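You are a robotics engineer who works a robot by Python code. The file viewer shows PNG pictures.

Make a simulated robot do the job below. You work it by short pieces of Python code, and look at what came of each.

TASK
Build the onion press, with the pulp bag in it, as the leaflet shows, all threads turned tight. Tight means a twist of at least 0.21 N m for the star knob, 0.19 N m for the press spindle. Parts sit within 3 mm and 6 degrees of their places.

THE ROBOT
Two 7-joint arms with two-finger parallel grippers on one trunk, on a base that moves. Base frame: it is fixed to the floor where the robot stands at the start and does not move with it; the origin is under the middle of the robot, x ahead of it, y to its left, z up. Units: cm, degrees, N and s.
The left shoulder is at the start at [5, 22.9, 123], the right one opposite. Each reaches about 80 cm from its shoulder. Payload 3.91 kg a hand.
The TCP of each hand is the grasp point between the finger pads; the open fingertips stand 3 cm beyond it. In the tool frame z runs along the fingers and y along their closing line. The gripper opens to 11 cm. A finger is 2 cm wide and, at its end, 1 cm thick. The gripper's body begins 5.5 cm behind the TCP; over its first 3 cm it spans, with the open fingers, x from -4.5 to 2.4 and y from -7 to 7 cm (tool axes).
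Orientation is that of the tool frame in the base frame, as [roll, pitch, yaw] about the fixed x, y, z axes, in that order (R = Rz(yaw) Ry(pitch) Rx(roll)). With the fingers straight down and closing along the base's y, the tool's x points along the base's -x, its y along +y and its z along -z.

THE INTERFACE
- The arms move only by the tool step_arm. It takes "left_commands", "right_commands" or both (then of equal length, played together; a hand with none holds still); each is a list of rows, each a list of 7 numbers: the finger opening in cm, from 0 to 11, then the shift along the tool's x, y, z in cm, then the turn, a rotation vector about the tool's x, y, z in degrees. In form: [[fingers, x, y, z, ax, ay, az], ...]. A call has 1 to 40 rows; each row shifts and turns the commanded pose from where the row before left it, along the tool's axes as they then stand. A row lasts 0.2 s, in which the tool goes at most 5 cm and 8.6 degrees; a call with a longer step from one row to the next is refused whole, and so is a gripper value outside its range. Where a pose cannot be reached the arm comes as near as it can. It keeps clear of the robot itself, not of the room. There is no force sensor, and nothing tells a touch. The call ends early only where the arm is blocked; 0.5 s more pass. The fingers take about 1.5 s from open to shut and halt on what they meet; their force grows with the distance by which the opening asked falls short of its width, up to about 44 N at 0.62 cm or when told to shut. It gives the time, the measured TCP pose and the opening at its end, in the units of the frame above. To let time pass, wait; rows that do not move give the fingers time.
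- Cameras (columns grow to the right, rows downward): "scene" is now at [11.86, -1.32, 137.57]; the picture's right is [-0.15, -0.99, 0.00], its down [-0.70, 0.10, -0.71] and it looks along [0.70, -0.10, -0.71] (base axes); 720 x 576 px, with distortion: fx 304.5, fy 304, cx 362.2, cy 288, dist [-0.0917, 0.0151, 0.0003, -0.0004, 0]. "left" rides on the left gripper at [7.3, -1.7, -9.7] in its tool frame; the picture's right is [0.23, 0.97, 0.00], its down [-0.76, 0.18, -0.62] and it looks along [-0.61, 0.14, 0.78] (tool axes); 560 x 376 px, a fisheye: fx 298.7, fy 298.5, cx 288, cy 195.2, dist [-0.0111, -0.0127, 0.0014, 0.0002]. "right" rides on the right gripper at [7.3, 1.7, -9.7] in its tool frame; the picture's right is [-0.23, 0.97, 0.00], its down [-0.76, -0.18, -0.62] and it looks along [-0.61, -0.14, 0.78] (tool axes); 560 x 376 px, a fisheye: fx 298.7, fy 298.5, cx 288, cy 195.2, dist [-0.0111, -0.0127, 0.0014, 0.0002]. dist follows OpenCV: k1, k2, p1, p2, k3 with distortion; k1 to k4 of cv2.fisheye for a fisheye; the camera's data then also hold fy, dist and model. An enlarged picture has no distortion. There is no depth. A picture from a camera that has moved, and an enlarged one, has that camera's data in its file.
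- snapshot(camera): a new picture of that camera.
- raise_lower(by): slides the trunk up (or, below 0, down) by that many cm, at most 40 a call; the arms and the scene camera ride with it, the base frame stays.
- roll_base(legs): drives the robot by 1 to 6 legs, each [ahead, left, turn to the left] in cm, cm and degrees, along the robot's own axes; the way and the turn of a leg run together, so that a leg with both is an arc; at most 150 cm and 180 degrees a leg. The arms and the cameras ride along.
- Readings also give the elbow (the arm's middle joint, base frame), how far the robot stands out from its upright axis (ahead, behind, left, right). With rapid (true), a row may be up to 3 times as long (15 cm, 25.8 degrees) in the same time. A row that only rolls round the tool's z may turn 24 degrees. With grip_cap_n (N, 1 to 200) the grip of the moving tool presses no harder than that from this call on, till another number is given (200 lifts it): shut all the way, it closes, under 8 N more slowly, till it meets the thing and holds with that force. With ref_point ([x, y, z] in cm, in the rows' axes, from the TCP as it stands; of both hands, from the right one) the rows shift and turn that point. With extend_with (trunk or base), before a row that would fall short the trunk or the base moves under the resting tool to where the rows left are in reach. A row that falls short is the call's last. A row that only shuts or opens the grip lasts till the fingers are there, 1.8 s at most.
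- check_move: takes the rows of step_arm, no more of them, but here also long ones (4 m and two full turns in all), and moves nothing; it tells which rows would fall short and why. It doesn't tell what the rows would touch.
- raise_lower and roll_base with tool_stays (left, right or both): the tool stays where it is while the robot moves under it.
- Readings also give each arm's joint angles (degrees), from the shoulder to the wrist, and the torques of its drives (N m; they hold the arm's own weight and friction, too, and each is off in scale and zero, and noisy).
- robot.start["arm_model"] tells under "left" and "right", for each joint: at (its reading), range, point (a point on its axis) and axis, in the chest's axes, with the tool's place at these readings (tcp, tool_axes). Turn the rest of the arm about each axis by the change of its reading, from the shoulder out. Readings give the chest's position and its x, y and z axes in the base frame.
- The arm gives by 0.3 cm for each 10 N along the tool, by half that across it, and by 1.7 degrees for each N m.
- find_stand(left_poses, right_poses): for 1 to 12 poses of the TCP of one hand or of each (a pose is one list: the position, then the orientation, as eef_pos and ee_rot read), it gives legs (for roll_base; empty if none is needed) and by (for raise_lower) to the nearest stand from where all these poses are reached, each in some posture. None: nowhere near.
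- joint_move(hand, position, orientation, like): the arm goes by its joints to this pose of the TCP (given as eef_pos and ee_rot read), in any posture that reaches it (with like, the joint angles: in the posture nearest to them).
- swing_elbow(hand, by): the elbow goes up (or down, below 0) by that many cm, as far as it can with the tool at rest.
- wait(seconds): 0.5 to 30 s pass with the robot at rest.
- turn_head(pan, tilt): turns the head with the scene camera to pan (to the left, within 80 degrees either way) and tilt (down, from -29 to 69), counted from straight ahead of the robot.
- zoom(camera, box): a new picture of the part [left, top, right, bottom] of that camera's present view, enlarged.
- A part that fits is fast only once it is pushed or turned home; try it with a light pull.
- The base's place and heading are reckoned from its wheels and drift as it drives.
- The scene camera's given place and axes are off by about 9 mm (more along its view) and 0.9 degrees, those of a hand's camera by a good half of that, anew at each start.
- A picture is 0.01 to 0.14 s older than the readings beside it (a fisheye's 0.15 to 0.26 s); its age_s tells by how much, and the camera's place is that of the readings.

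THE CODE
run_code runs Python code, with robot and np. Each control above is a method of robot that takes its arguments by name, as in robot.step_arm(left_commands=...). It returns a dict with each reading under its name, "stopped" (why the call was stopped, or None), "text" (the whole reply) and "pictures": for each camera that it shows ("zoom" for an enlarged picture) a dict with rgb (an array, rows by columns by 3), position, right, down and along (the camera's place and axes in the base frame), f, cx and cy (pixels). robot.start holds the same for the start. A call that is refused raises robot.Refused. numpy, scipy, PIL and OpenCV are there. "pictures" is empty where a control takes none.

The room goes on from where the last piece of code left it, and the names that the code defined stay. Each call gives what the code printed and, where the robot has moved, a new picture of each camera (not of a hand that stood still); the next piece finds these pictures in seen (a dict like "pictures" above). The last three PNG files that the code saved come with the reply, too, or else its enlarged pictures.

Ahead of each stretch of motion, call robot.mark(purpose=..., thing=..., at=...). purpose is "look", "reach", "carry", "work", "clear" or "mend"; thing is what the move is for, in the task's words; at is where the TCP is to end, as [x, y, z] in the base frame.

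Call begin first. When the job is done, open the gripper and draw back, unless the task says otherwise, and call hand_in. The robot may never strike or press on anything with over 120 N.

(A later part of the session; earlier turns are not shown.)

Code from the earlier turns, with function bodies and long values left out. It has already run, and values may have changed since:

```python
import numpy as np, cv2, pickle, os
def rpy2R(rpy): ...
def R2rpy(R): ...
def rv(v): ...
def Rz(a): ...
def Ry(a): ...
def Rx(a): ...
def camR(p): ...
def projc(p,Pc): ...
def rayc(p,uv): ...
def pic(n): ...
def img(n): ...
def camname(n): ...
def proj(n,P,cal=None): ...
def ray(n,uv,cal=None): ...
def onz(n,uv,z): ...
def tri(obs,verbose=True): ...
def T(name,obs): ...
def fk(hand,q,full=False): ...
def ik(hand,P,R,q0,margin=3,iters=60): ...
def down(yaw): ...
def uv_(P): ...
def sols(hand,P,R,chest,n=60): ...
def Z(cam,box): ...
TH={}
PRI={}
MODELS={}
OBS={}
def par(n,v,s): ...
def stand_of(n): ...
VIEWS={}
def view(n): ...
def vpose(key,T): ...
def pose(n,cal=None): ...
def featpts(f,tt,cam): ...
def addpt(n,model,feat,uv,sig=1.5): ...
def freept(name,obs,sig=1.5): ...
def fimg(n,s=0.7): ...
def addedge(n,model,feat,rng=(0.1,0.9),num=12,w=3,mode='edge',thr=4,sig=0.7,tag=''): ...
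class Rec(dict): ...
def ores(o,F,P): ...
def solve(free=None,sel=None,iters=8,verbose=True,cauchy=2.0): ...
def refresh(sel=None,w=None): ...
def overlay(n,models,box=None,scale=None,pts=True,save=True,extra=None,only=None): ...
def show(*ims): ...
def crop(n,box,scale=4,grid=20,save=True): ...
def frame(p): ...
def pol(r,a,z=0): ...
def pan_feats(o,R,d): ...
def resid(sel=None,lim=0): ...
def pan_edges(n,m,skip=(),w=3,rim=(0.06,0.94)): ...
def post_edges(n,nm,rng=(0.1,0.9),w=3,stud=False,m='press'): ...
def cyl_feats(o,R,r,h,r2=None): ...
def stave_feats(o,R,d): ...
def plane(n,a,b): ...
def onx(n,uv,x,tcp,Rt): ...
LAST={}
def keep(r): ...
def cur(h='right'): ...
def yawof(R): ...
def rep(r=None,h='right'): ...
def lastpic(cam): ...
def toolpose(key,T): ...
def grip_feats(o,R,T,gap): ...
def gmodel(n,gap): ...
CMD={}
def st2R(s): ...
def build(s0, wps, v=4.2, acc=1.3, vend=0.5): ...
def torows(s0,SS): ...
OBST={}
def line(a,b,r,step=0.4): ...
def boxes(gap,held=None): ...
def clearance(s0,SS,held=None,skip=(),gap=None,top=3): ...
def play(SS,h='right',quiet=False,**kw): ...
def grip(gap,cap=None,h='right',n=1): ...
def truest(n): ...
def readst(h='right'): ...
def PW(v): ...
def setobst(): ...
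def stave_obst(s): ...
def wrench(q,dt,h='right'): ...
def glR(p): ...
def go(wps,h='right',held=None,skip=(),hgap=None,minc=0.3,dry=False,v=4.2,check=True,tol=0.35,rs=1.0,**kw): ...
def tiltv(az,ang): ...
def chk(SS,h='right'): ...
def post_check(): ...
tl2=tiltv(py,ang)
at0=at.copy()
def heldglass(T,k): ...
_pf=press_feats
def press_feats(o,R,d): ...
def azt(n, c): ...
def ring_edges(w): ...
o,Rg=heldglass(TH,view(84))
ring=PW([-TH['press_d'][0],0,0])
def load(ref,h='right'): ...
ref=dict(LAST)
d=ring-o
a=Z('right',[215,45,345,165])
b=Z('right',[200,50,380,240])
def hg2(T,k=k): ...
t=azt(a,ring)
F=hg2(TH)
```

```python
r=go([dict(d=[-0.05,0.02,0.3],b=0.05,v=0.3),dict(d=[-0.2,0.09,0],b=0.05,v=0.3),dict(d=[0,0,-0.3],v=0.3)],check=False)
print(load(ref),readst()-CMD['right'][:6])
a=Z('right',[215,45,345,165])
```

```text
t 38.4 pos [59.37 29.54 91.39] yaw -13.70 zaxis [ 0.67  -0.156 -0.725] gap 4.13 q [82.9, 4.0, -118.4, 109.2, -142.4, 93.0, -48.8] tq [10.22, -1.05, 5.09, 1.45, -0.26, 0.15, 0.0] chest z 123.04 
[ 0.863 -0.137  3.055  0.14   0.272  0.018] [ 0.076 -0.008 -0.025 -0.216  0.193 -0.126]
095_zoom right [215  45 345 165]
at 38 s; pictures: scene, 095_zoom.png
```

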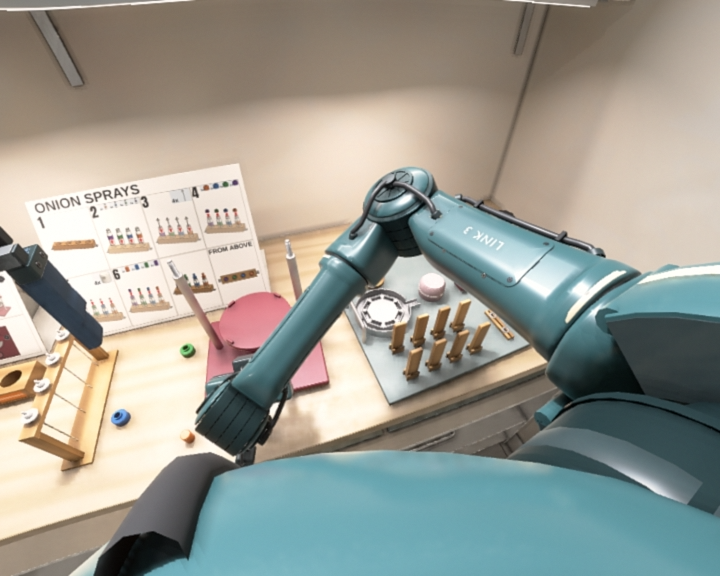

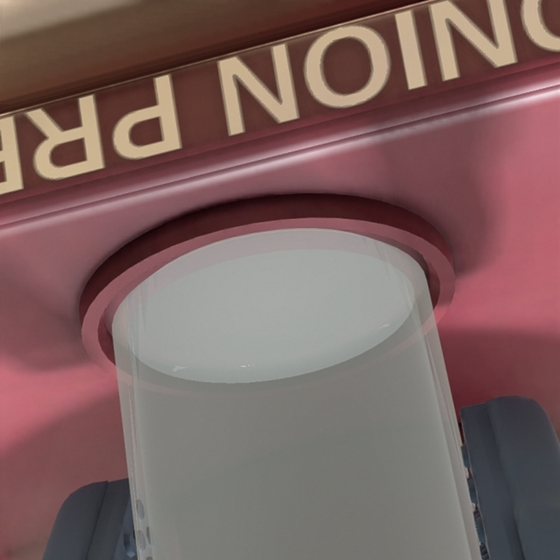

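```python
for w in (10,4):
    addedge(a,'press','ringo',(t-.17,t+.17),14,w,'+',3); addedge(a,'press','ringf',(t-.15,t+.15),12,w,'-',3); solve(free=[view(a)],sel=lambda k:k[0]==a,verbose=False)
F=hg2(TH,view(a)); print(F['bc'][1],truest(a),CMD['right'],TH[view(a)])
dz=TH['press'][2]-F['bc'][1][2]; print(dz)
r=go([dict(d=[0,0,max(dz-0.03,-0.3)],v=0.3)],check=False); print(load(ref))
robot.mark(purpose='clear',thing='glass',at=[55,30.5,98])
grip(6.5)
a=Z('right',[200,40,380,220])
```

```text
[60.533 29.341 86.939] [ 59.379  29.616  91.513 -13.658 -10.133 -42.438] [ 59.294  29.548  91.415 -13.484 -10.125 -42.226   0.   ] [ 0.04   0.058  0.024  0.001 -0.025  0.052]
-0.1578926327859449
t 38.8 pos [59.32 29.53 91.37] yaw -13.90 zaxis [ 0.675 -0.16  -0.721] gap 4.13 q [82.8, 4.0, -118.5, 109.3, -142.7, 93.1, -48.6] tq [8.59, -0.66, 3.75, 1.19, 0.2, -0.15, 0.03] chest z 123.04 
[0.519 0.181 8.14  0.159 0.339 0.06 ]
t 39.6 pos [59.35 29.55 91.12] yaw -13.50 zaxis [ 0.665 -0.162 -0.729] gap 6.46 q [82.6, 3.9, -118.5, 108.8, -142.2, 92.7, -49.0] tq [11.82, -0.19, 6.11, 1.73, -0.48, 0.27, -0.05] chest z 123.03 
099_zoom right [200  40 380 220]
at 40 s; pictures: scene, right, 099_zoom.png
```

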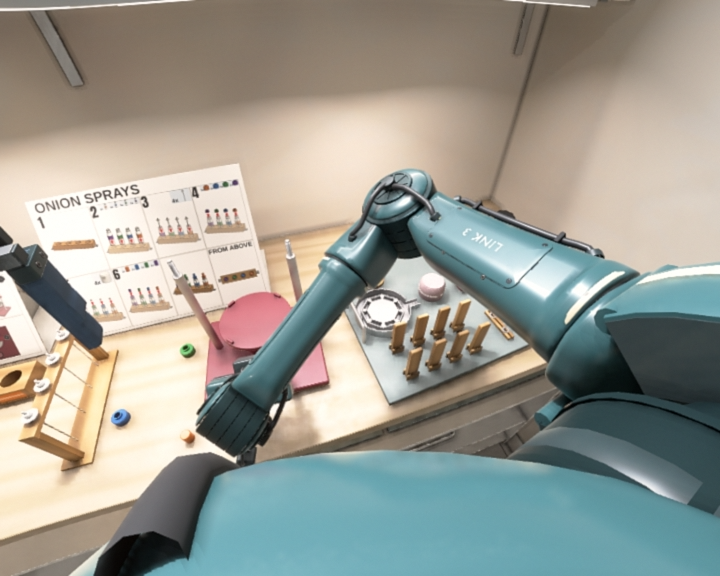

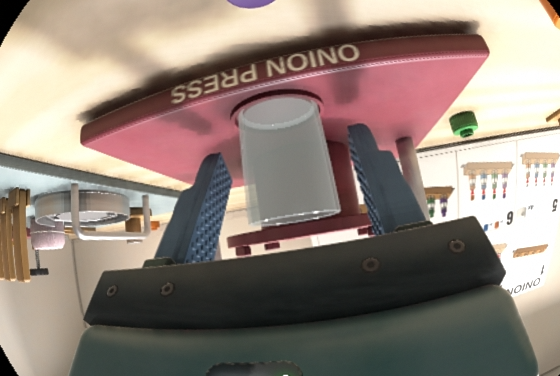

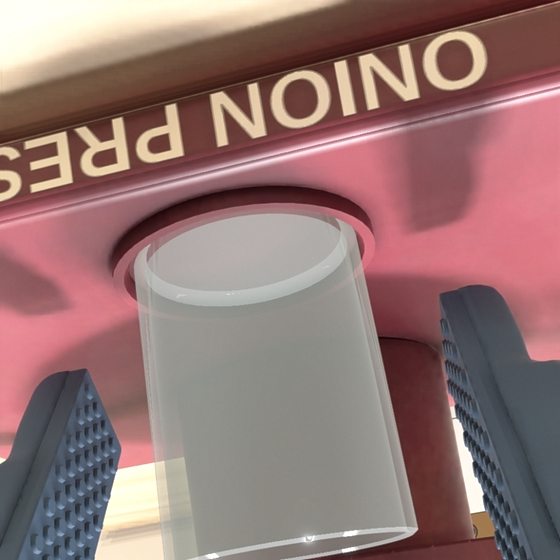

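```python
OBST['glassP']=np.array([[*(ring+pol(2.0,a,z)),0.2] for z in (1,2.5,4,5.3) for a in range(0,360,20)])
pn=TH['pan0'].copy(); zt=st2R(CMD['right'])[:,2]
wps=[dict(d=-5.5*zt+[0,0,1],b=3,v=2),dict(p=[55,22,103],yaw=-35,tilt=tl2*0.4,gap=9.05,b=6),dict(p=[62,4,101],yaw=pn[3],tilt=[0,0],b=4),dict(p=[pn[0],pn[1],97],b=2,v=2),dict(p=[pn[0],pn[1],92.8],v=1.2)]
SS=go(wps,dry=True); chk(SS)
robot.mark(purpose='reach',thing='pan',at=[64.1,2.3,89.9])
r=go(wps,minc=0.8)
a=Z('right',[165,15,405,255]); b=Z('scene',[340,265,440,350]); c=Z('scene',[225,335,305,410])
g=gmodel(a,r['right_finger_gap'])
par('glassP',ring,[.3,.3,.3]); MODELS['glassP']=lambda T:cyl_feats(T['glassP'],np.eye(3),*T['gl_d'])
show(overlay(a,['pan0',g],save=False,scale=1.4),overlay(b,['pan0',g],save=False,scale=1.2)); overlay(c,['glassP','press'],scale=1)
```

```text
rows 23 clearance [(('glassP', 'tip-'), (0.97, 1.25)), (('glassP', 'fing-'), (1.04, 0.25)), (('glassP', 'tip+'), (1.14, 0.0))]
every row is in reach
rows 23 clearance [(('glassP', 'tip-'), (0.97, 1.25)), (('glassP', 'fing-'), (1.04, 0.25)), (('glassP', 'tip+'), (1.14, 0.0))]
t 44.6 pos [64.1   2.32 92.63] yaw -96.60 zaxis [-0.002 -0.002 -1.   ] gap 8.98 q [73.4, 55.1, -89.7, 99.7, -101.7, 78.6, -37.7] tq [11.43, 1.44, 6.86, 1.56, -0.07, -0.14, -0.03] chest z 123.46 
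103_zoom right [165  15 405 255]
104_zoom scene [340 265 440 350]
105_zoom scene [225 335 305 410]
at 45 s; pictures: scene, right, ov019.png, ov020.png
```

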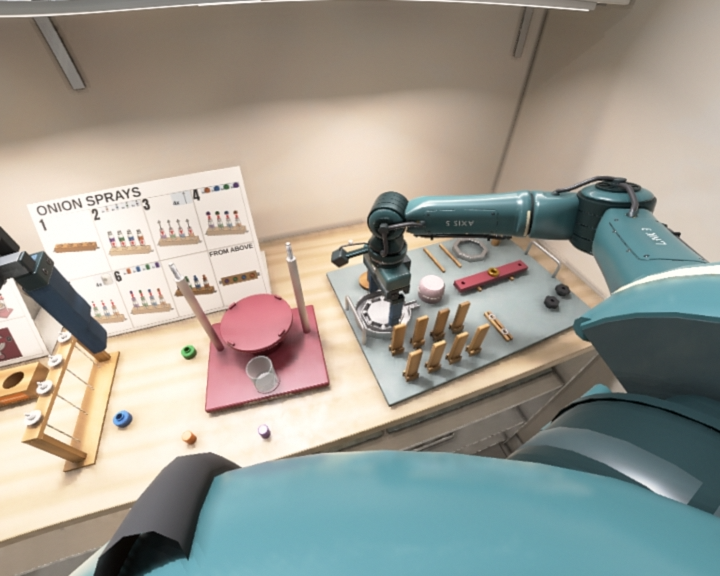

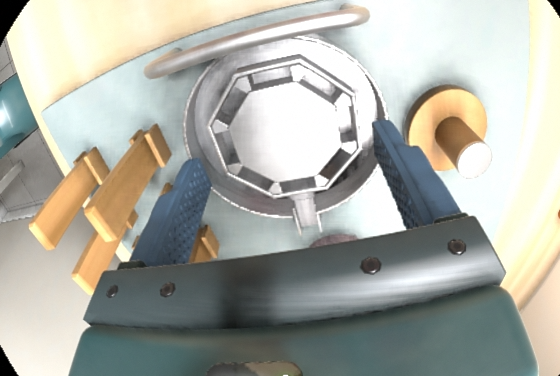

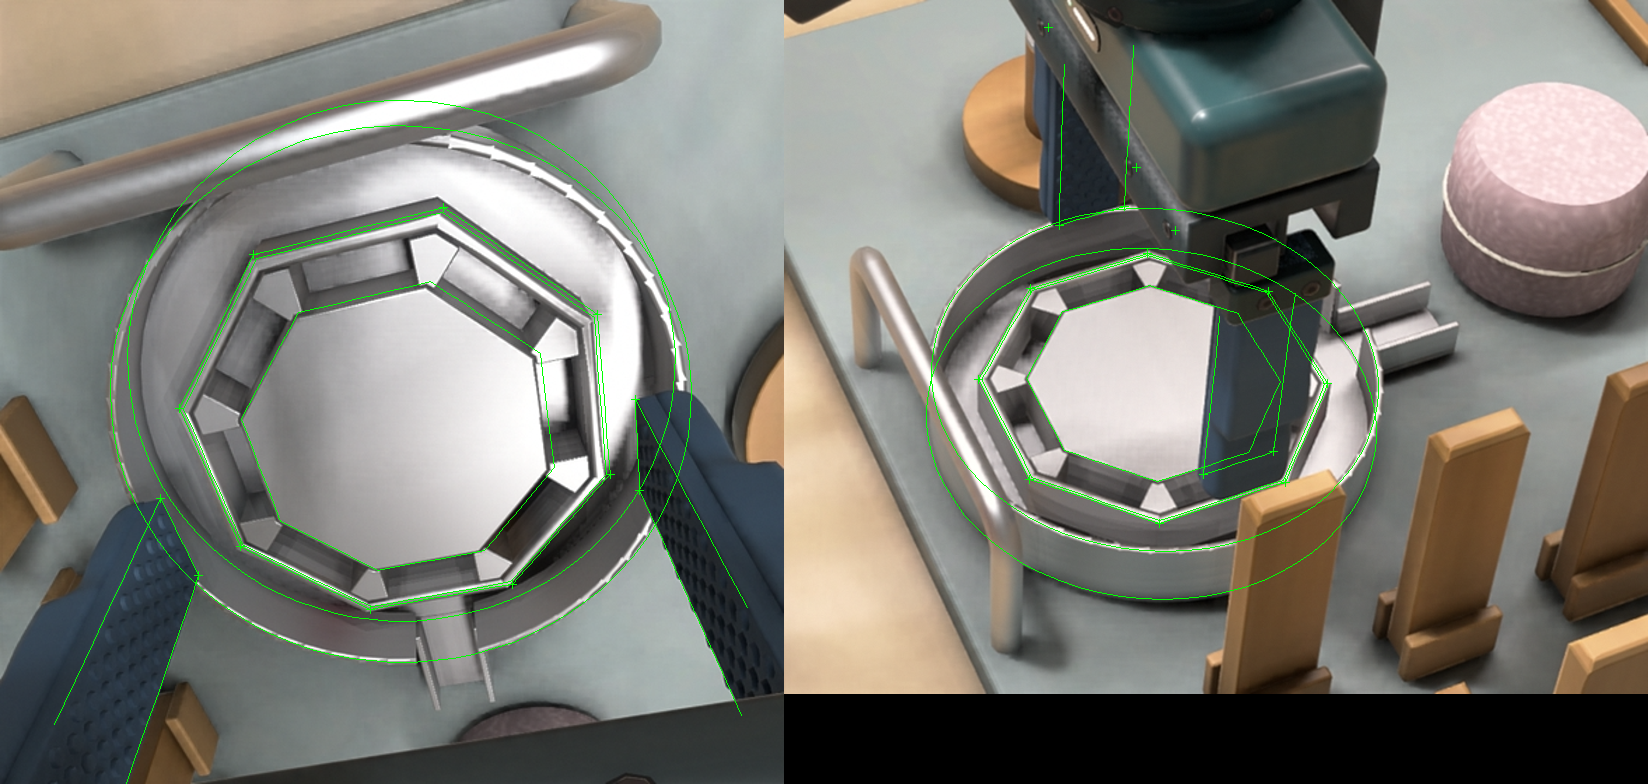

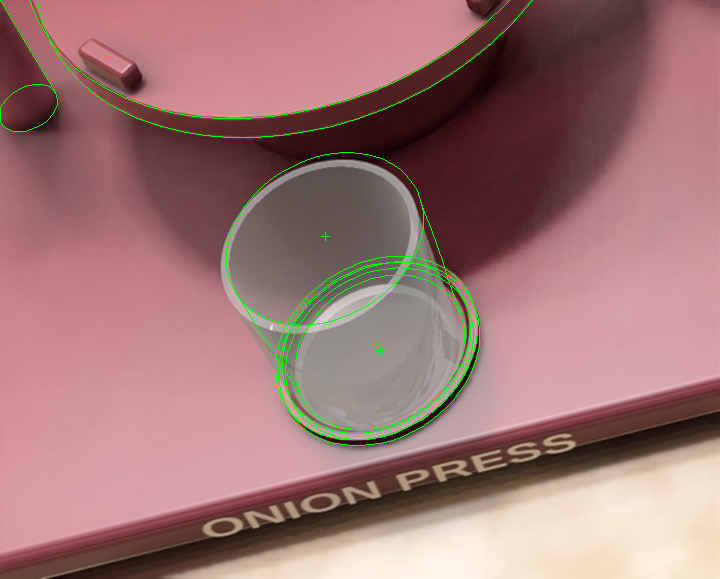

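```python
import time
a2=Z('right',[165,15,405,255]); b2=Z('scene',[340,265,440,350]); c2=Z('scene',[225,335,305,410])
for x,y in((a,a2),(b,b2)): print(pic(x)['position'],pic(y)['position'],pic(x)['along'],pic(y)['along'],np.abs(img(x).astype(int)-img(y)).mean())
print(pic(lastpic('right'))['position'],pic(lastpic('scene'))['position'])
a,b,c=a2,b2,c2
g=gmodel(a,8.98)
for kk in (view(a),): PRI[kk][1][:]=[.08]*3+[.12]*3
for w in (6,3):
    pan_edges(a,'pan0',w=w+2,rim=[(-0.2,-0.04),(0.04,0.2),(0.32,0.42)]); pan_edges(b,'pan0',skip=(0,7,6),w=w,rim=(0.25,0.7))
    addedge(c,'glassP','top',(0,.97),30,w+4,'ridge',2)
    t=azt(c,ring); addedge(c,'press','ringo',(t-.17,t+.17),14,3,'+',3); addedge(c,'press','plat',(0.4,0.55),12,3,'edge',3)
    solve(verbose=False)
print(truest(a),CMD['right'],TH[view(a)],TH[view(b)],TH['pan0'],TH['glassP'],PW([-TH['press_d'][0],0,0]),TH['m_right'])
show(overlay(a,['pan0',g],save=False,scale=1.4),overlay(b,['pan0',g],save=False,scale=1.2)); overlay(c,['glassP'],scale=1)
```

```text
107_zoom right [165  15 405 255]
108_zoom scene [340 265 440 350]
109_zoom scene [225 335 305 410]
[ 66.65   9.28 102.43] [ 66.65   9.28 102.43] [-0.213 -0.585 -0.782] [-0.213 -0.585 -0.782] 2.6834173044217686
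[ 29.59  25.69 138.02] [ 29.59  25.69 138.02] [ 0.613 -0.328 -0.719] [ 0.613 -0.328 -0.719] 0.8010762489605322
[ 66.65   9.28 102.43] [ 29.59  25.69 138.02]
[ 64.148   2.315  92.988 -96.851   0.032   0.076] [ 64.09    2.299  92.8   -96.987   0.      0.      9.05 ] [ 0.136  0.127  0.278  0.007  0.071 -0.023] [-0.003 -0.007 -0.009 -0.017  0.009  0.028] [ 64.058   2.282  87.82  -96.942] [60.762 29.289 86.445] [60.658 29.123 86.778] [ 0.092  0.15  -0.764  0.036 -0.213 -0.129]
at 45 s; pictures: ov021.png, ov022.png
```

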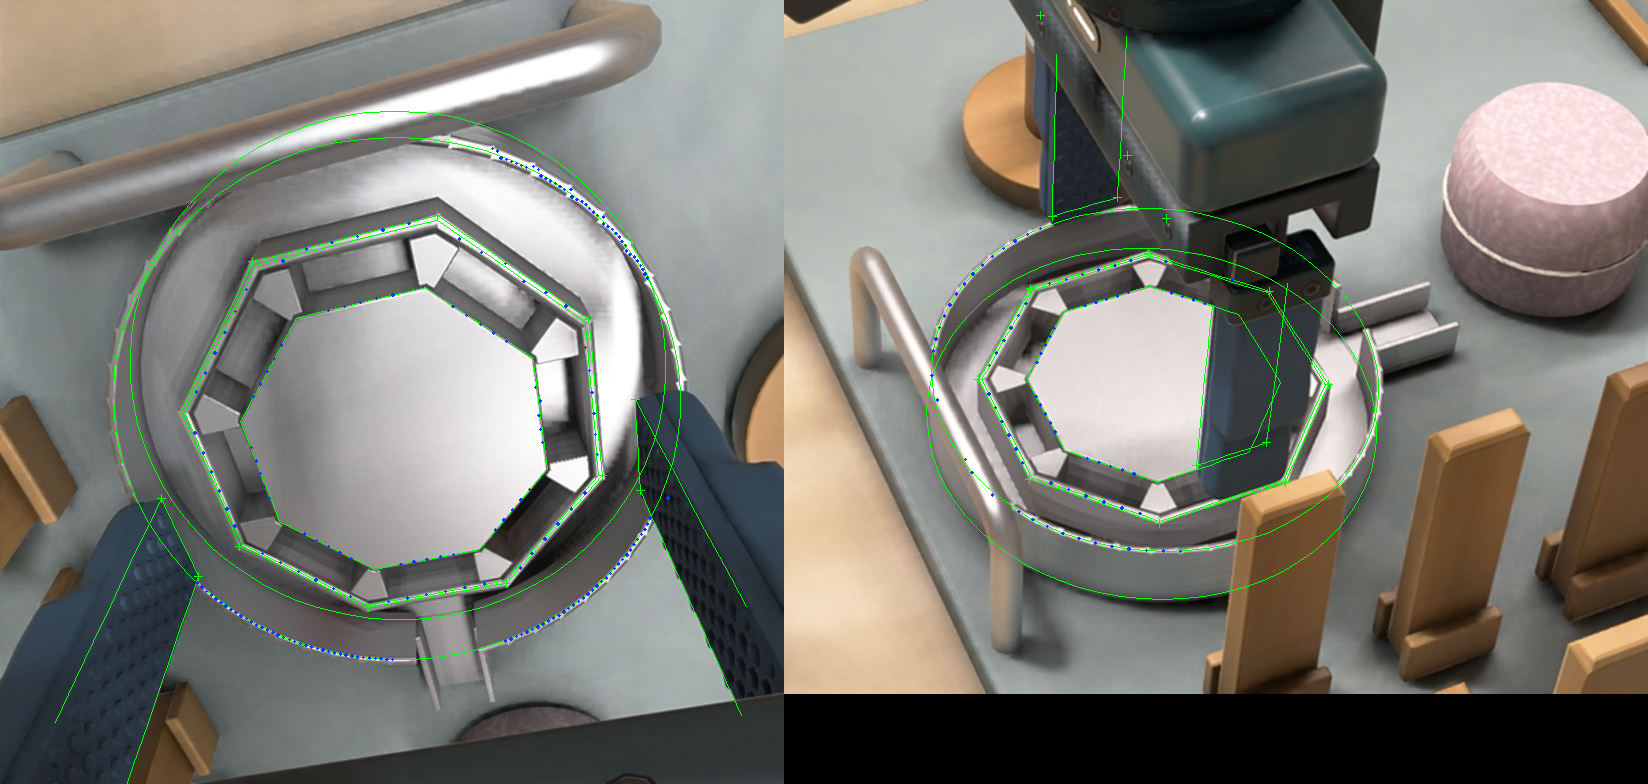

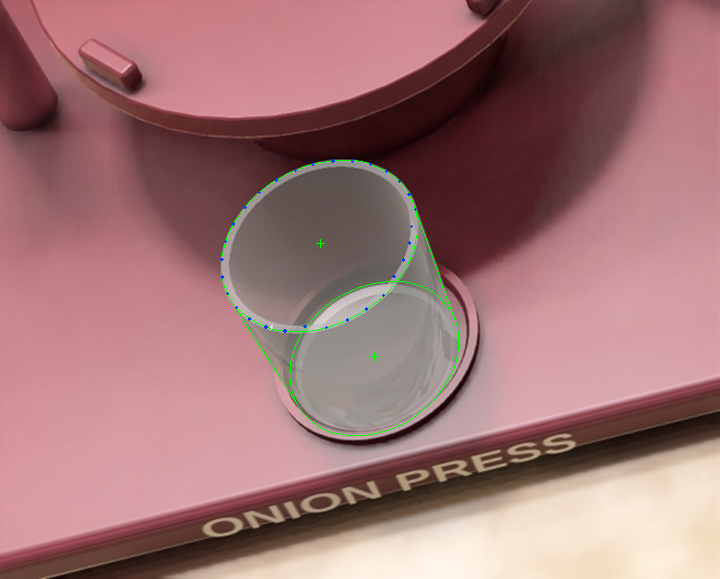

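```python
_vpose0=vpose
for c_ in('scene','left','right'): par('f_'+c_,[0],[0.01])
def vpose(key,T):
    t,R=_vpose0(key,T); s=1+T['f_'+VIEWS[key][0]][0]; return t,R*np.array([s,s,1])
def ray(n,uv,cal=None):
    t,R=pose(n); d=rayc(pic(n),uv)@np.linalg.inv(R); return t,d/np.linalg.norm(d,axis=1)[:,None]
show(crop(b,(180,0,480,260),3,20,False),crop(b,(300,230,480,440),3.7,20,False))
print(pic(a),pic(54),pic(84),pic(103))
```

```text
{'position': array([ 66.65,   9.28, 102.43]), 'right': array([ 0.94 , -0.341, -0.   ]), 'down': array([-0.267, -0.735,  0.623]), 'along': array([-0.213, -0.585, -0.782]), 'f': 562.6, 'cx': 287.8, 'cy': 430.2, 'age_s': 0.217, 'name': '107_zoom'} {'position': array([ 67.56,  -8.98, 111.15]), 'right': array([0.444, 0.896, 0.001]), 'down': array([ 0.7  , -0.347,  0.624]), 'along': array([ 0.559, -0.276, -0.782]), 'f': 1315.2, 'cx': 269.8, 'cy': 737.8, 'age_s': 0.2, 'name': '054_zoom'} {'position': array([47.29, 34.1 , 94.67]), 'right': array([0.389, 0.907, 0.161]), 'down': array([ 0.078, -0.206,  0.976]), 'along': array([ 0.918, -0.366, -0.151]), 'f': 628.0, 'cx': 259.4, 'cy': 482.4, 'age_s': 0.196, 'name': '084_zoom'} {'position': array([ 66.65,   9.28, 102.43]), 'right': array([ 0.94 , -0.341, -0.   ]), 'down': array([-0.267, -0.735,  0.623]), 'along': array([-0.213, -0.585, -0.782]), 'f': 562.6, 'cx': 287.8, 'cy': 430.2, 'age_s': 0.217, 'name': '103_zoom'}
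at 45 s; pictures: ov023.png
```

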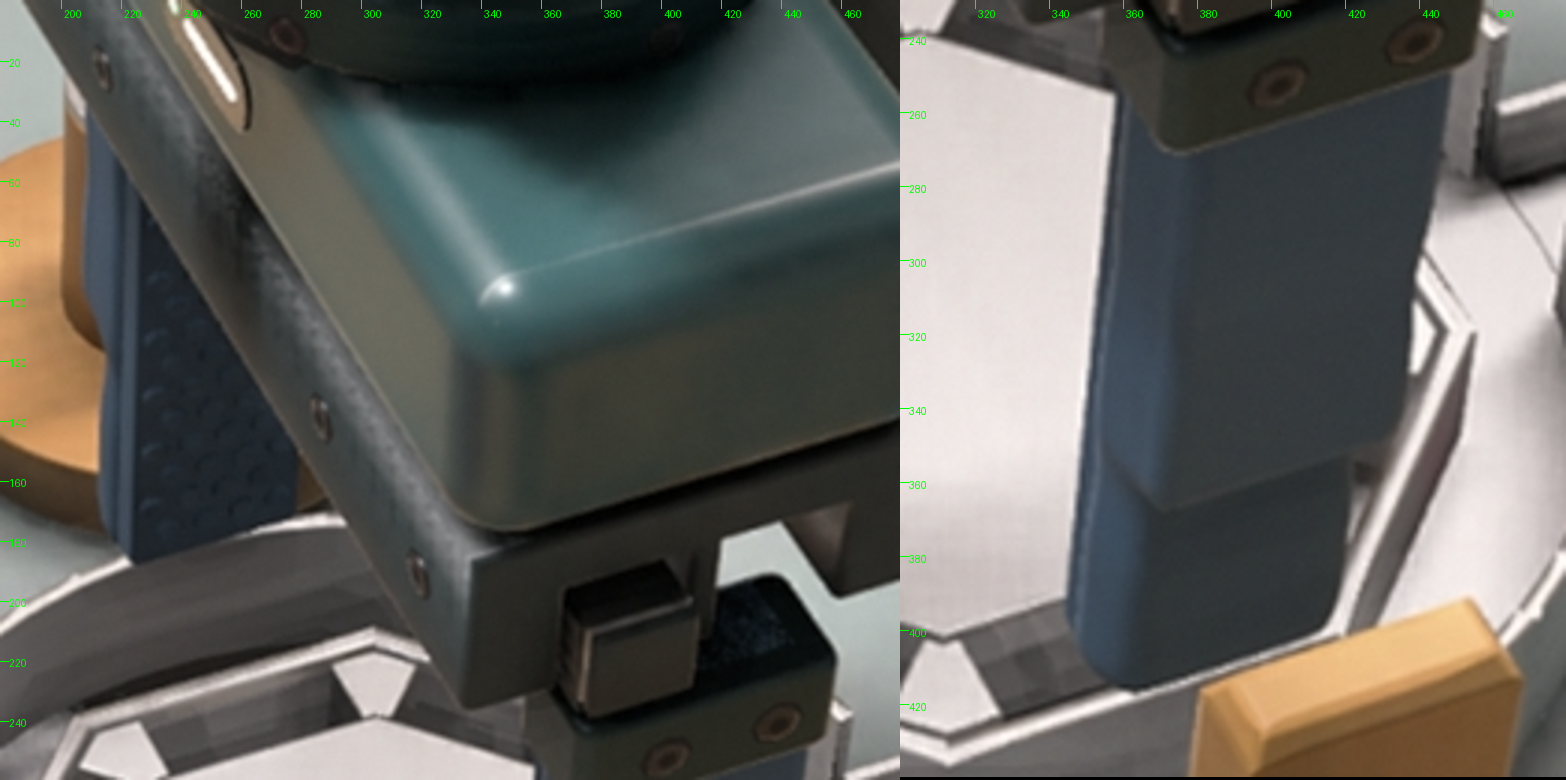

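```python
for f_,uv in dict(bp=(213.8,23.5),bm=(286.3,138.7),am=(319,191.3),np=(223.5,187.5),fp=(278,170.5)).items(): addpt(b,g,f_,uv,0.7)
SD=solve(verbose=lambda k:k[:2] in('m_','f_','pa','pr','fi','sc') or k in(view(a),view(b)))
refresh(); SD=solve(verbose=lambda k:k[:2] in('m_','f_','pa','pr','fi','sc') or k[0]=='v')
resid(lambda k:k[0] in(a,b)); print(truest(a))
```

```text
n 2347 median |res| px 0.28
  m_scene [-0.45   0.124 -0.487  0.159  0.406  0.331] +- [0.04 0.05 0.1  0.05 0.05 0.05]
  m_left [ 0.095 -0.138 -0.071  0.342 -0.386  0.184] +- [0.08 0.09 0.15 0.09 0.09 0.07]
  m_right [ 0.1    0.134 -0.816  0.002 -0.203 -0.1  ] +- [0.01 0.03 0.04 0.05 0.04 0.04]
  pan_d [ 4.288  3.115  5.884  0.528 -1.3    6.05   4.212  0.06 ] +- [0.01 0.   0.01 0.01 1.   1.   0.   0.  ]
  pan0 [ 64.084   2.286  87.799 -96.978] +- [0.03 0.02 0.04 0.1 ]
  press_d [ 9.631  2.259  2.428  0.308  6.777  6.546  0.82   6.346  0.5    8.804 19.753 22.604  0.742  0.3   12.69   6.823 10.96 ] +- [0.02 0.01 0.01 0.   0.01 0.02 0.03 0.04 0.04 0.01 0.08 0.05 0.   0.2  0.16 0.47 0.14]
  press [ 70.063  26.855  86.75  -13.574] +- [0.03 0.03 0.04 0.06]
  fing [0.076 0.965 2.947] +- [0.02 0.01 0.04]
  screw [ 2.33   4.624  2.542 -6.455] +- [0.02 0.01 0.01 0.04]
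  v103_right [ 0.075  0.179  0.189 -0.227 -0.106  0.036] +- [0.03 0.03 0.03 0.08 0.09 0.09]
  v104_scene [ 0.003 -0.012  0.016 -0.013  0.02   0.036] +- [0.03 0.03 0.03 0.04 0.04 0.04]
  f_scene [0.] +- [0.]
  f_left [-0.001] +- [0.]
  f_right [0.004] +- [0.]
n 2350 median |res| px 0.28
  m_scene [-0.438  0.118 -0.489  0.157  0.395  0.337] +- [0.04 0.05 0.1  0.05 0.05 0.05]
  m_left [ 0.099 -0.122 -0.076  0.348 -0.384  0.197] +- [0.08 0.09 0.15 0.09 0.09 0.07]
  m_right [ 0.101  0.142 -0.812  0.01  -0.201 -0.092] +- [0.01 0.03 0.04 0.05 0.04 0.04]
  pan_d [ 4.288  3.115  5.884  0.528 -1.3    6.05   4.212  0.06 ] +- [0.01 0.   0.01 0.01 1.   1.   0.   0.  ]
  pan0 [ 64.085   2.289  87.8   -96.965] +- [0.03 0.02 0.04 0.1 ]
  v043_scene [ 0.005 -0.035  0.002  0.013  0.002  0.025] +- [0.03 0.03 0.03 0.04 0.04 0.04]
  v044_right [ 0.067  0.012 -0.031  0.027  0.073 -0.048] +- [0.03 0.03 0.03 0.04 0.05 0.04]
  v035_scene [-0.029  0.017 -0.017  0.035 -0.032 -0.006] +- [0.04 0.04 0.03 0.05 0.04 0.05]
  v028_left [ 0.016 -0.001  0.02  -0.082 -0.059  0.041] +- [0.04 0.04 0.04 0.06 0.06 0.06]
  press_d [ 9.634  2.259  2.428  0.308  6.777  6.543  0.818  6.346  0.5    8.804 19.751 22.602  0.742  0.3   12.692  6.816 10.961] +- [0.02 0.01 0.01 0.   0.01 0.02 0.03 0.04 0.04 0.01 0.08 0.05 0.   0.2  0.16 0.47 0.14]
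  press [ 70.063  26.858  86.76  -13.572] +- [0.03 0.03 0.04 0.06]
  v042_left [-0.018  0.002 -0.021  0.07   0.072 -0.058] +- [0.04 0.04 0.04 0.06 0.06 0.06]
  v004_scene [ 0.012  0.017 -0.008 -0.006  0.005 -0.012] +- [0.03 0.03 0.03 0.05 0.04 0.05]
  v027_right [-0.    -0.033  0.007  0.009  0.029  0.003] +- [0.03 0.03 0.03 0.05 0.05 0.05]
  v053_scene [-0.015  0.008  0.009  0.    -0.001 -0.008] +- [0.03 0.03 0.03 0.04 0.04 0.04]
  v054_right [ 0.022 -0.017  0.051 -0.013 -0.013 -0.01 ] +- [0.03 0.03 0.03 0.06 0.06 0.06]
  fing [0.076 0.964 2.942] +- [0.02 0.01 0.04]
  screw [ 2.328  4.622  2.54  -6.46 ] +- [0.02 0.01 0.01 0.04]
  v068_right [-0.02   0.021 -0.048  0.008  0.028 -0.022] +- [0.03 0.03 0.03 0.06 0.06 0.06]
  v073_right [-0.015 -0.014 -0.018 -0.12  -0.034  0.06 ] +- [0.03 0.03 0.03 0.05 0.05 0.05]
  v074_scene [-0.009 -0.003 -0.005  0.012  0.013 -0.042] +- [0.04 0.04 0.04 0.05 0.05 0.05]
  v084_right [-0.052 -0.006 -0.06  -0.     0.063 -0.067] +- [0.03 0.02 0.03 0.05 0.06 0.05]
  v091_right [-0.012 -0.047  0.044 -0.021 -0.011 -0.036] +- [0.03 0.03 0.03 0.07 0.07 0.07]
  v095_right [ 0.03   0.042  0.02  -0.002 -0.02   0.038] +- [0.03 0.03 0.03 0.07 0.07 0.07]
  v103_right [ 0.061  0.188  0.173 -0.257 -0.134  0.044] +- [0.03 0.03 0.03 0.08 0.09 0.09]
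  v104_scene [ 0.003 -0.013  0.017 -0.01   0.021  0.037] +- [0.03 0.03 0.03 0.04 0.04 0.04]
  f_scene [0.] +- [0.]
  f_left [-0.001] +- [0.]
  f_right [0.003] +- [0.]
('107_zoom', 'pan0', 'om0') (6, np.float64(-0.3), np.float64(0.1))
('107_zoom', 'pan0', 'ie0') (5, np.float64(-0.17), np.float64(0.07))
('107_zoom', 'pan0', 'om1') (6, np.float64(1.05), np.float64(0.3))
('107_zoom', 'pan0', 'ie1') (5, np.float64(-0.69), np.float64(0.07))
('107_zoom', 'pan0', 'om2') (6, np.float64(-0.38), np.float64(0.69))
('107_zoom', 'pan0', 'ie2') (5, np.float64(-1.86), np.float64(0.99))
('107_zoom', 'pan0', 'om3') (6, np.float64(0.92), np.float64(1.62))
('107_zoom', 'pan0', 'ie3') (5, np.float64(-1.26), np.float64(0.04))
('107_zoom', 'pan0', 'om4') (6, np.float64(2.11), np.float64(1.54))
('107_zoom', 'pan0', 'ie4') (5, np.float64(0.06), np.float64(0.07))
('107_zoom', 'pan0', 'om5') (6, np.float64(-1.46), np.float64(0.1))
('107_zoom', 'pan0', 'ie5') (5, np.float64(0.32), np.float64(0.06))
('107_zoom', 'pan0', 'om6') (6, np.float64(-0.58), np.float64(0.16))
('107_zoom', 'pan0', 'ie6') (5, np.float64(0.5), np.float64(0.46))
('107_zoom', 'pan0', 'om7') (6, np.float64(-0.28), np.float64(0.15))
('107_zoom', 'pan0', 'ie7') (5, np.float64(0.33), np.float64(0.15))
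('107_zoom', 'pan0', 'rim') (111, np.float64(-0.33), np.float64(1.01))
('108_zoom', 'pan0', 'om1') (2, np.float64(1.39), np.float64(1.22))
('108_zoom', 'pan0', 'ie1') (4, np.float64(0.13), np.float64(0.07))
('108_zoom', 'pan0', 'om2') (6, np.float64(0.4), np.float64(0.29))
('108_zoom', 'pan0', 'ie2') (5, np.float64(-0.1), np.float64(0.07))
('108_zoom', 'pan0', 'om3') (6, np.float64(-0.02), np.float64(0.38))
('108_zoom', 'pan0', 'ie3') (5, np.float64(-0.36), np.float64(0.25))
('108_zoom', 'pan0', 'om4') (6, np.float64(0.71), np.float64(0.38))
('108_zoom', 'pan0', 'ie4') (5, np.float64(-0.41), np.float64(0.03))
('108_zoom', 'pan0', 'om5') (6, np.float64(-0.36), np.float64(0.27))
('108_zoom', 'pan0', 'ie5') (5, np.float64(0.04), np.float64(0.13))
('108_zoom', 'pan0', 'rim') (30, np.float64(-0.07), np.float64(0.74))
('108_zoom', 'g_v103_right', 'bp') [-0.3 -6.4]
('108_zoom', 'g_v103_right', 'bm') [ 0.3 -3.3]
('108_zoom', 'g_v103_right', 'am') [ 0.2 -3.2]
('108_zoom', 'g_v103_right', 'np') [ 0.6 -4.7]
('108_zoom', 'g_v103_right', 'fp') [ 0.4 -3.8]
[ 64.115   2.329  92.906 -96.784  -0.232  -0.129]
at 45 s; pictures: none, as the robot has not moved
```

```python
def scaled_model(base,n,posepar,s=0.012):
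    m=base+'@'+pic(n)['name'][:3]; par('sc'+m,[1.0],[s])
    def fn(T):
        F=MODELS[base](T); o=posepar(T); k=T['sc'+m][0]; G={}
        for a_,f in F.items():
            if f[0]=='pt': G[a_]=('pt',o+(f[1]-o)*k)
            elif f[0]=='seg': G[a_]=('seg',o+(f[1]-o)*k,o+(f[2]-o)*k)
            elif f[0]=='circ': G[a_]=('circ',o+(f[1]-o)*k,f[2],f[3]*k)
            else: G[a_]=('sil',o+(f[1]-o)*k,o+(f[2]-o)*k,f[3]*k,f[4],*[x*k for x in f[5:]])
        return G
    MODELS[m]=fn; return m
def rescale(base,n,posepar,s=0.012):
    m=scaled_model(base,n,posepar,s); n=pic(n)['name']
    for k_ in [k_ for k_ in OBS if k_[0]==n and k_[1]==base]:
        o=OBS.pop(k_); o['model']=m; OBS[(n,m,k_[2])]=o
    return m
for n in (107,76,44,28,35,89,108): rescale('pan0',n,lambda T:T['pan0'][:3])
for c_ in('scene','left','right'): par('f_'+c_,[0],[0.001])
solve(verbose=lambda k:k[:2] in('m_','pa','pr','fi','sc') or k in(view(a),view(b))); print(truest(a))
ref=dict(LAST); tr=truest(a); d=np.r_[TH['pan0'][:2]-tr[:2],0]
r=go([dict(d=d+[0,0,-0.6],b=0.2,v=0.7),dict(d=[0,0,-2.4],v=0.7)],check=False); print(load(ref))
```

```text
n 2350 median |res| px 0.27
  m_scene [-0.407  0.124 -0.471  0.185  0.385  0.38 ] +- [0.04 0.05 0.08 0.05 0.05 0.05]
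  m_left [ 0.095 -0.126 -0.122  0.31  -0.408  0.217] +- [0.08 0.09 0.09 0.1  0.09 0.08]
  m_right [ 0.102  0.157 -0.715  0.003 -0.24  -0.071] +- [0.01 0.03 0.04 0.05 0.05 0.04]
  pan_d [ 4.288  3.116  5.886  0.526 -1.3    6.05   4.212  0.058] +- [0.01 0.   0.01 0.01 1.   1.   0.   0.  ]
  pan0 [ 64.087   2.281  87.818 -97.002] +- [0.03 0.02 0.04 0.1 ]
  press_d [ 9.634  2.262  2.424  0.307  6.773  6.543  0.833  6.346  0.497  8.8   19.731 22.583  0.742  0.3   12.691  6.814 10.956] +- [0.02 0.01 0.01 0.   0.01 0.02 0.03 0.04 0.04 0.01 0.08 0.05 0.   0.2  0.16 0.47 0.14]
  press [ 70.075  26.837  86.792 -13.607] +- [0.03 0.03 0.04 0.06]
  fing [0.072 0.96  2.922] +- [0.02 0.01 0.04]
  screw [ 2.331  4.581  2.51  -6.457] +- [0.02 0.01 0.01 0.04]
  v103_right [ 0.092  0.113 -0.037 -0.268  0.034  0.083] +- [0.04 0.03 0.03 0.07 0.08 0.1 ]
  v104_scene [-0.016 -0.016  0.018  0.018  0.005  0.013] +- [0.03 0.03 0.03 0.04 0.04 0.04]
  scpan0@107 [0.981] +- [0.]
  scpan0@076 [1.001] +- [0.]
  scpan0@044 [1.001] +- [0.]
  scpan0@028 [1.001] +- [0.]
  scpan0@035 [0.999] +- [0.]
  scpan0@089 [1.] +- [0.]
  scpan0@108 [0.999] +- [0.]
[ 64.123   2.249  92.705 -96.745  -0.243   0.04 ]
t 46.0 pos [64.15  2.23 89.8 ] yaw -96.60 zaxis [-0.002 -0.002 -1.   ] gap 8.98 q [70.4, 53.8, -90.8, 97.3, -104.0, 75.1, -38.0] tq [11.17, 1.45, 6.65, 1.79, -0.06, -0.2, -0.06] chest z 123.46 
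[ 1.166  0.022  0.325 -0.047  0.249 -0.033]
at 46 s; pictures: scene, right
```

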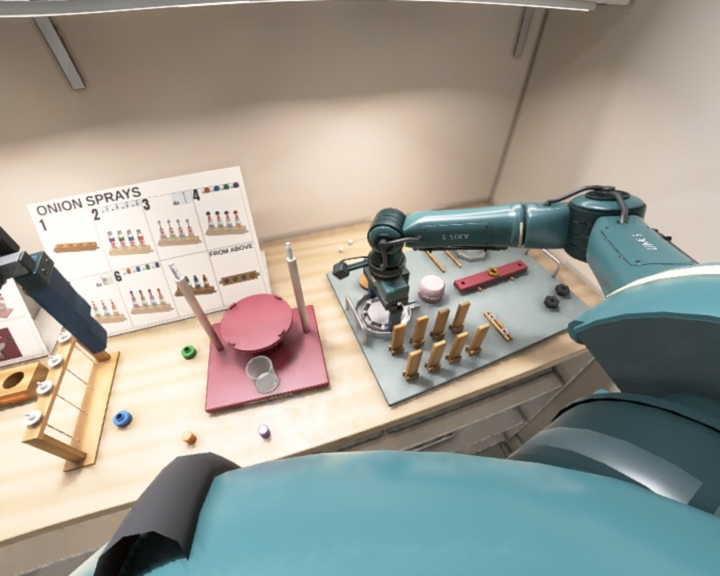

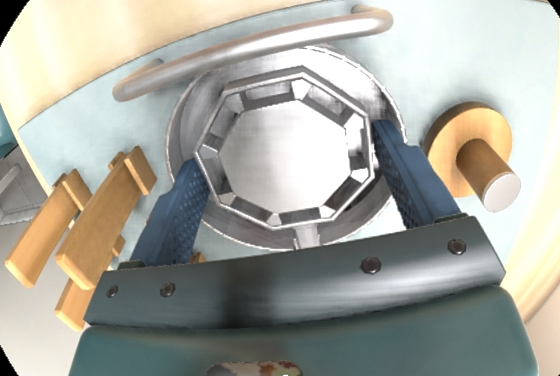

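```python
r=grip(0,cap=40); print(load(ref))
a=Z('right',[150,25,420,275]); b=Z('scene',[340,265,440,350])
k=view(a); g=gmodel(a,r['right_finger_gap']+0.1)
def heldpose(T,k,h):   # h: x,y,z in the tool, yaw about up, tilts; part's z is up
    p,R=toolpose(k,T); v=T[h]; return p+R@v[:3], R@np.diag([-1.,1,-1])@rv([v[4],v[5],0])@Rz(v[3])
tr=truest(a); print(tr)
par('h_pan',[0,0,tr[2]-TH['pan0'][2],0,0,0],[.3,.05,.3,.3,.5,.5])
MODELS['hp1']=lambda T,k=k:pan_feats(*heldpose(T,k,'h_pan'),T['pan_d'])
for w in (6,3):
    pan_edges(a,'hp1',w=w+1,rim=[(-0.17,-0.04),(0.04,0.17),(0.32,0.42)]); pan_edges(b,'hp1',skip=(0,7,6,1,2),w=w,rim=(0.35,0.7))
    solve(verbose=False)
print(TH['h_pan'],heldpose(TH,k,'h_pan'),TH['pan0'],TH[k])
show(overlay(a,['hp1',g],save=False,scale=1.4),overlay(b,['hp1',g],save=False,scale=1.2))
```

```text
t 47.0 pos [64.14  2.25 89.83] yaw -97.10 zaxis [ 0.002 -0.002 -1.   ] gap 8.61 q [70.4, 53.9, -90.7, 97.4, -104.0, 75.2, -37.5] tq [11.53, 1.8, 6.7, 1.89, -0.12, -0.12, -0.02] chest z 123.46 
[ 2.342  0.485 -0.86   0.021  0.462 -0.003]
113_zoom right [150  25 420 275]
114_zoom scene [340 265 440 350]
[ 63.971   2.232  89.777 -97.2    -0.037   0.061]
[ 0.017 -0.017  1.829  0.336  0.545  0.044] (array([63.998,  2.307, 87.945]), array([[-0.119,  0.993, -0.008],
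       [-0.993, -0.119,  0.   ],
       [-0.001,  0.008,  1.   ]])) [ 64.058   2.276  87.829 -97.011] [0.043 0.049 0.001 0.042 0.002 0.003]
at 47 s; pictures: scene, right, ov024.png
```

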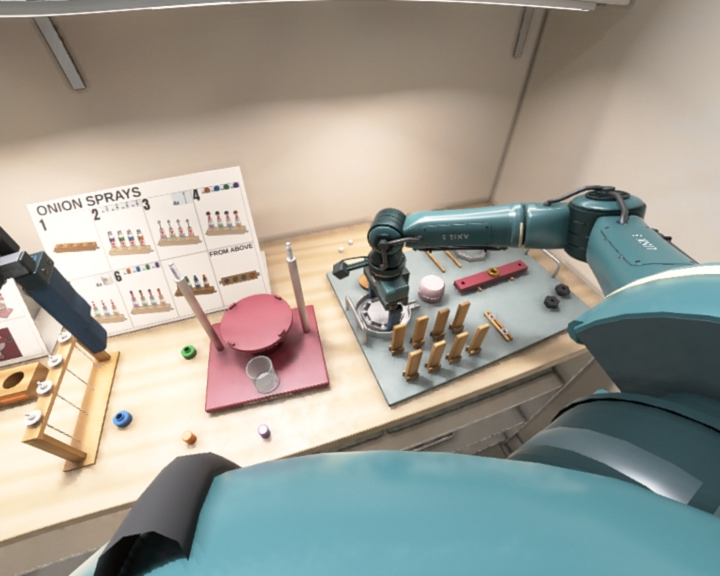

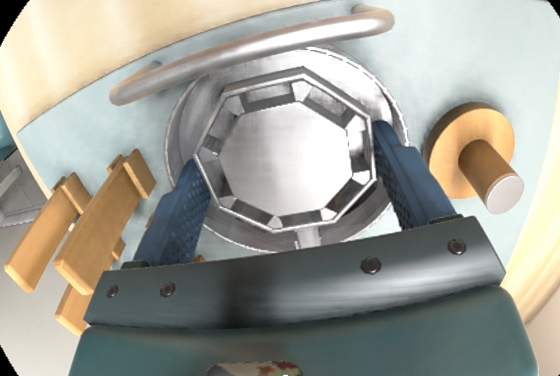

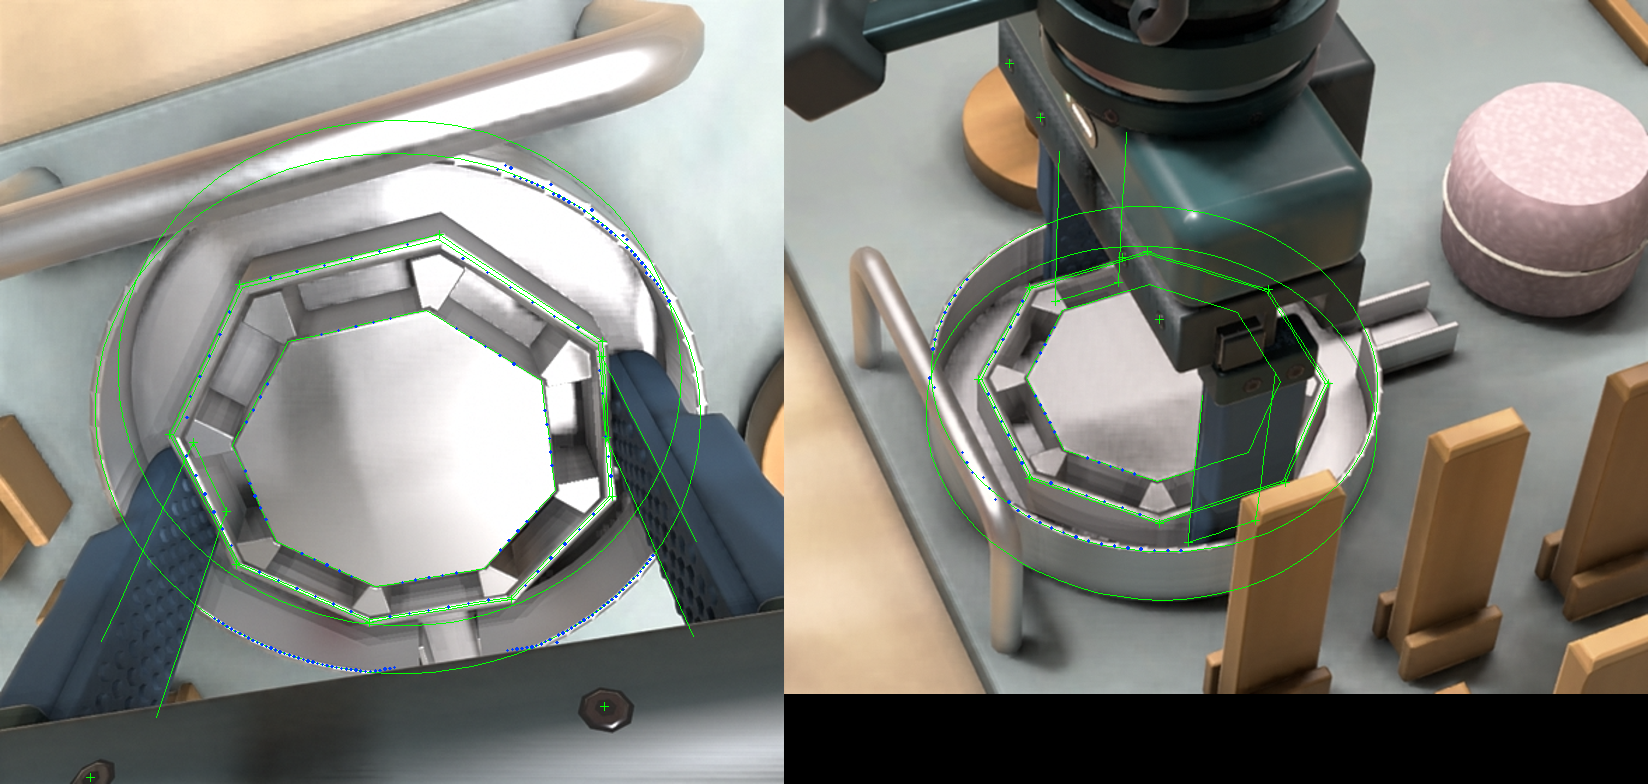

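```python
_go=go
def go(wps,h='right',settle=2,**kw):
    SS=_go(wps,h,dry=True,**{k:v for k,v in kw.items() if k in('held','skip','hgap','v','check')})
    if kw.get('dry'): return SS
    if kw.get('check',True):
        import io,contextlib
        with contextlib.redirect_stdout(io.StringIO()): c=clearance(CMD[h],SS,kw.get('held'),kw.get('skip',()),kw.get('hgap'))
        if c<kw.get('minc',0.3): raise RuntimeError('clearance too small')
    if settle: SS=np.vstack([SS]+[SS[-1:]]*settle)
    r=play(SS,h,**{k:v for k,v in kw.items() if k in('grip_cap_n','quiet')}); e=readst(h)[:3]-CMD[h][:3]
    if np.linalg.norm(e)>kw.get('tol',0.35): raise RuntimeError('ended off target by %s'%e)
    return r
OBST.pop('panrim'); setobst()
pz=TH['press'][2]+TH['press_d'][5]; py=TH['press'][3]; ax=TH['press'][:2]
Tpan=np.r_[ax,pz+1.5+TH['h_pan'][2]]; print(Tpan)
robot.mark(purpose='carry',thing='pan',at=Tpan.round(1).tolist())
wps=[dict(d=[0,-0.1,0.8],b=0.4,v=0.7),dict(d=[-0.1,-0.8,1.6],b=0.8,v=0.9),dict(d=[0,0,5],b=2,v=1.5),dict(p=[65,8,116],yaw=-135,b=7),dict(p=np.r_[ax,116.5],yaw=py-180-TH['h_pan'][3],b=3.5),dict(p=np.r_[ax,110],v=2,b=2),dict(p=Tpan+[0,0,1.4],v=1.6)]
held=([-8.8,-6,1.2],[6,6,3.4])
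SS=go(wps,dry=True,held=held,hgap=8.6,skip=[('handle','held'),('plat','held'),('bag','held'),('folld','held')],v=3.5); chk(SS)
r=go(wps,held=held,hgap=8.6,skip=[('handle','held'),('plat','held'),('bag','held'),('folld','held')],v=3.5)
a=Z('right',[130,0,440,270]); b=Z('scene',[200,280,320,385]); k=view(a)
par('h_pan2',TH['h_pan'],[.1,.05,.1,.3,1,1]); MODELS['hp2']=lambda T,k=k:pan_feats(*heldpose(T,k,'h_pan2'),T['pan_d'])
show(overlay(a,['hp2','press'],save=False,scale=1.6),overlay(b,['hp2','press'],save=False,scale=1.3))
```

```text
[70.05  26.836 96.67 ]
rows 31 clearance [(('plat', 'tip+'), (1.68, 31.0)), (('plat', 'tip-'), (1.68, 31.0)), (('postL', 'held'), (2.05, 23.75))]
every row is in reach
rows 31 clearance [(('plat', 'tip+'), (1.68, 31.0)), (('plat', 'tip-'), (1.68, 31.0)), (('postL', 'held'), (2.05, 23.75))]
t 53.7 pos [70.11 26.92 98.08] yaw 166.40 zaxis [ 0.003  0.003 -1.   ] gap 8.61 q [85.6, 13.6, -95.5, 75.2, -92.5, 82.4, 75.5] tq [17.53, 0.16, 8.1, 1.0, 0.0, -0.06, -0.03] chest z 123.4 
118_zoom right [130   0 440 270]
119_zoom scene [200 280 320 385]
at 54 s; pictures: scene, right, ov025.png
```

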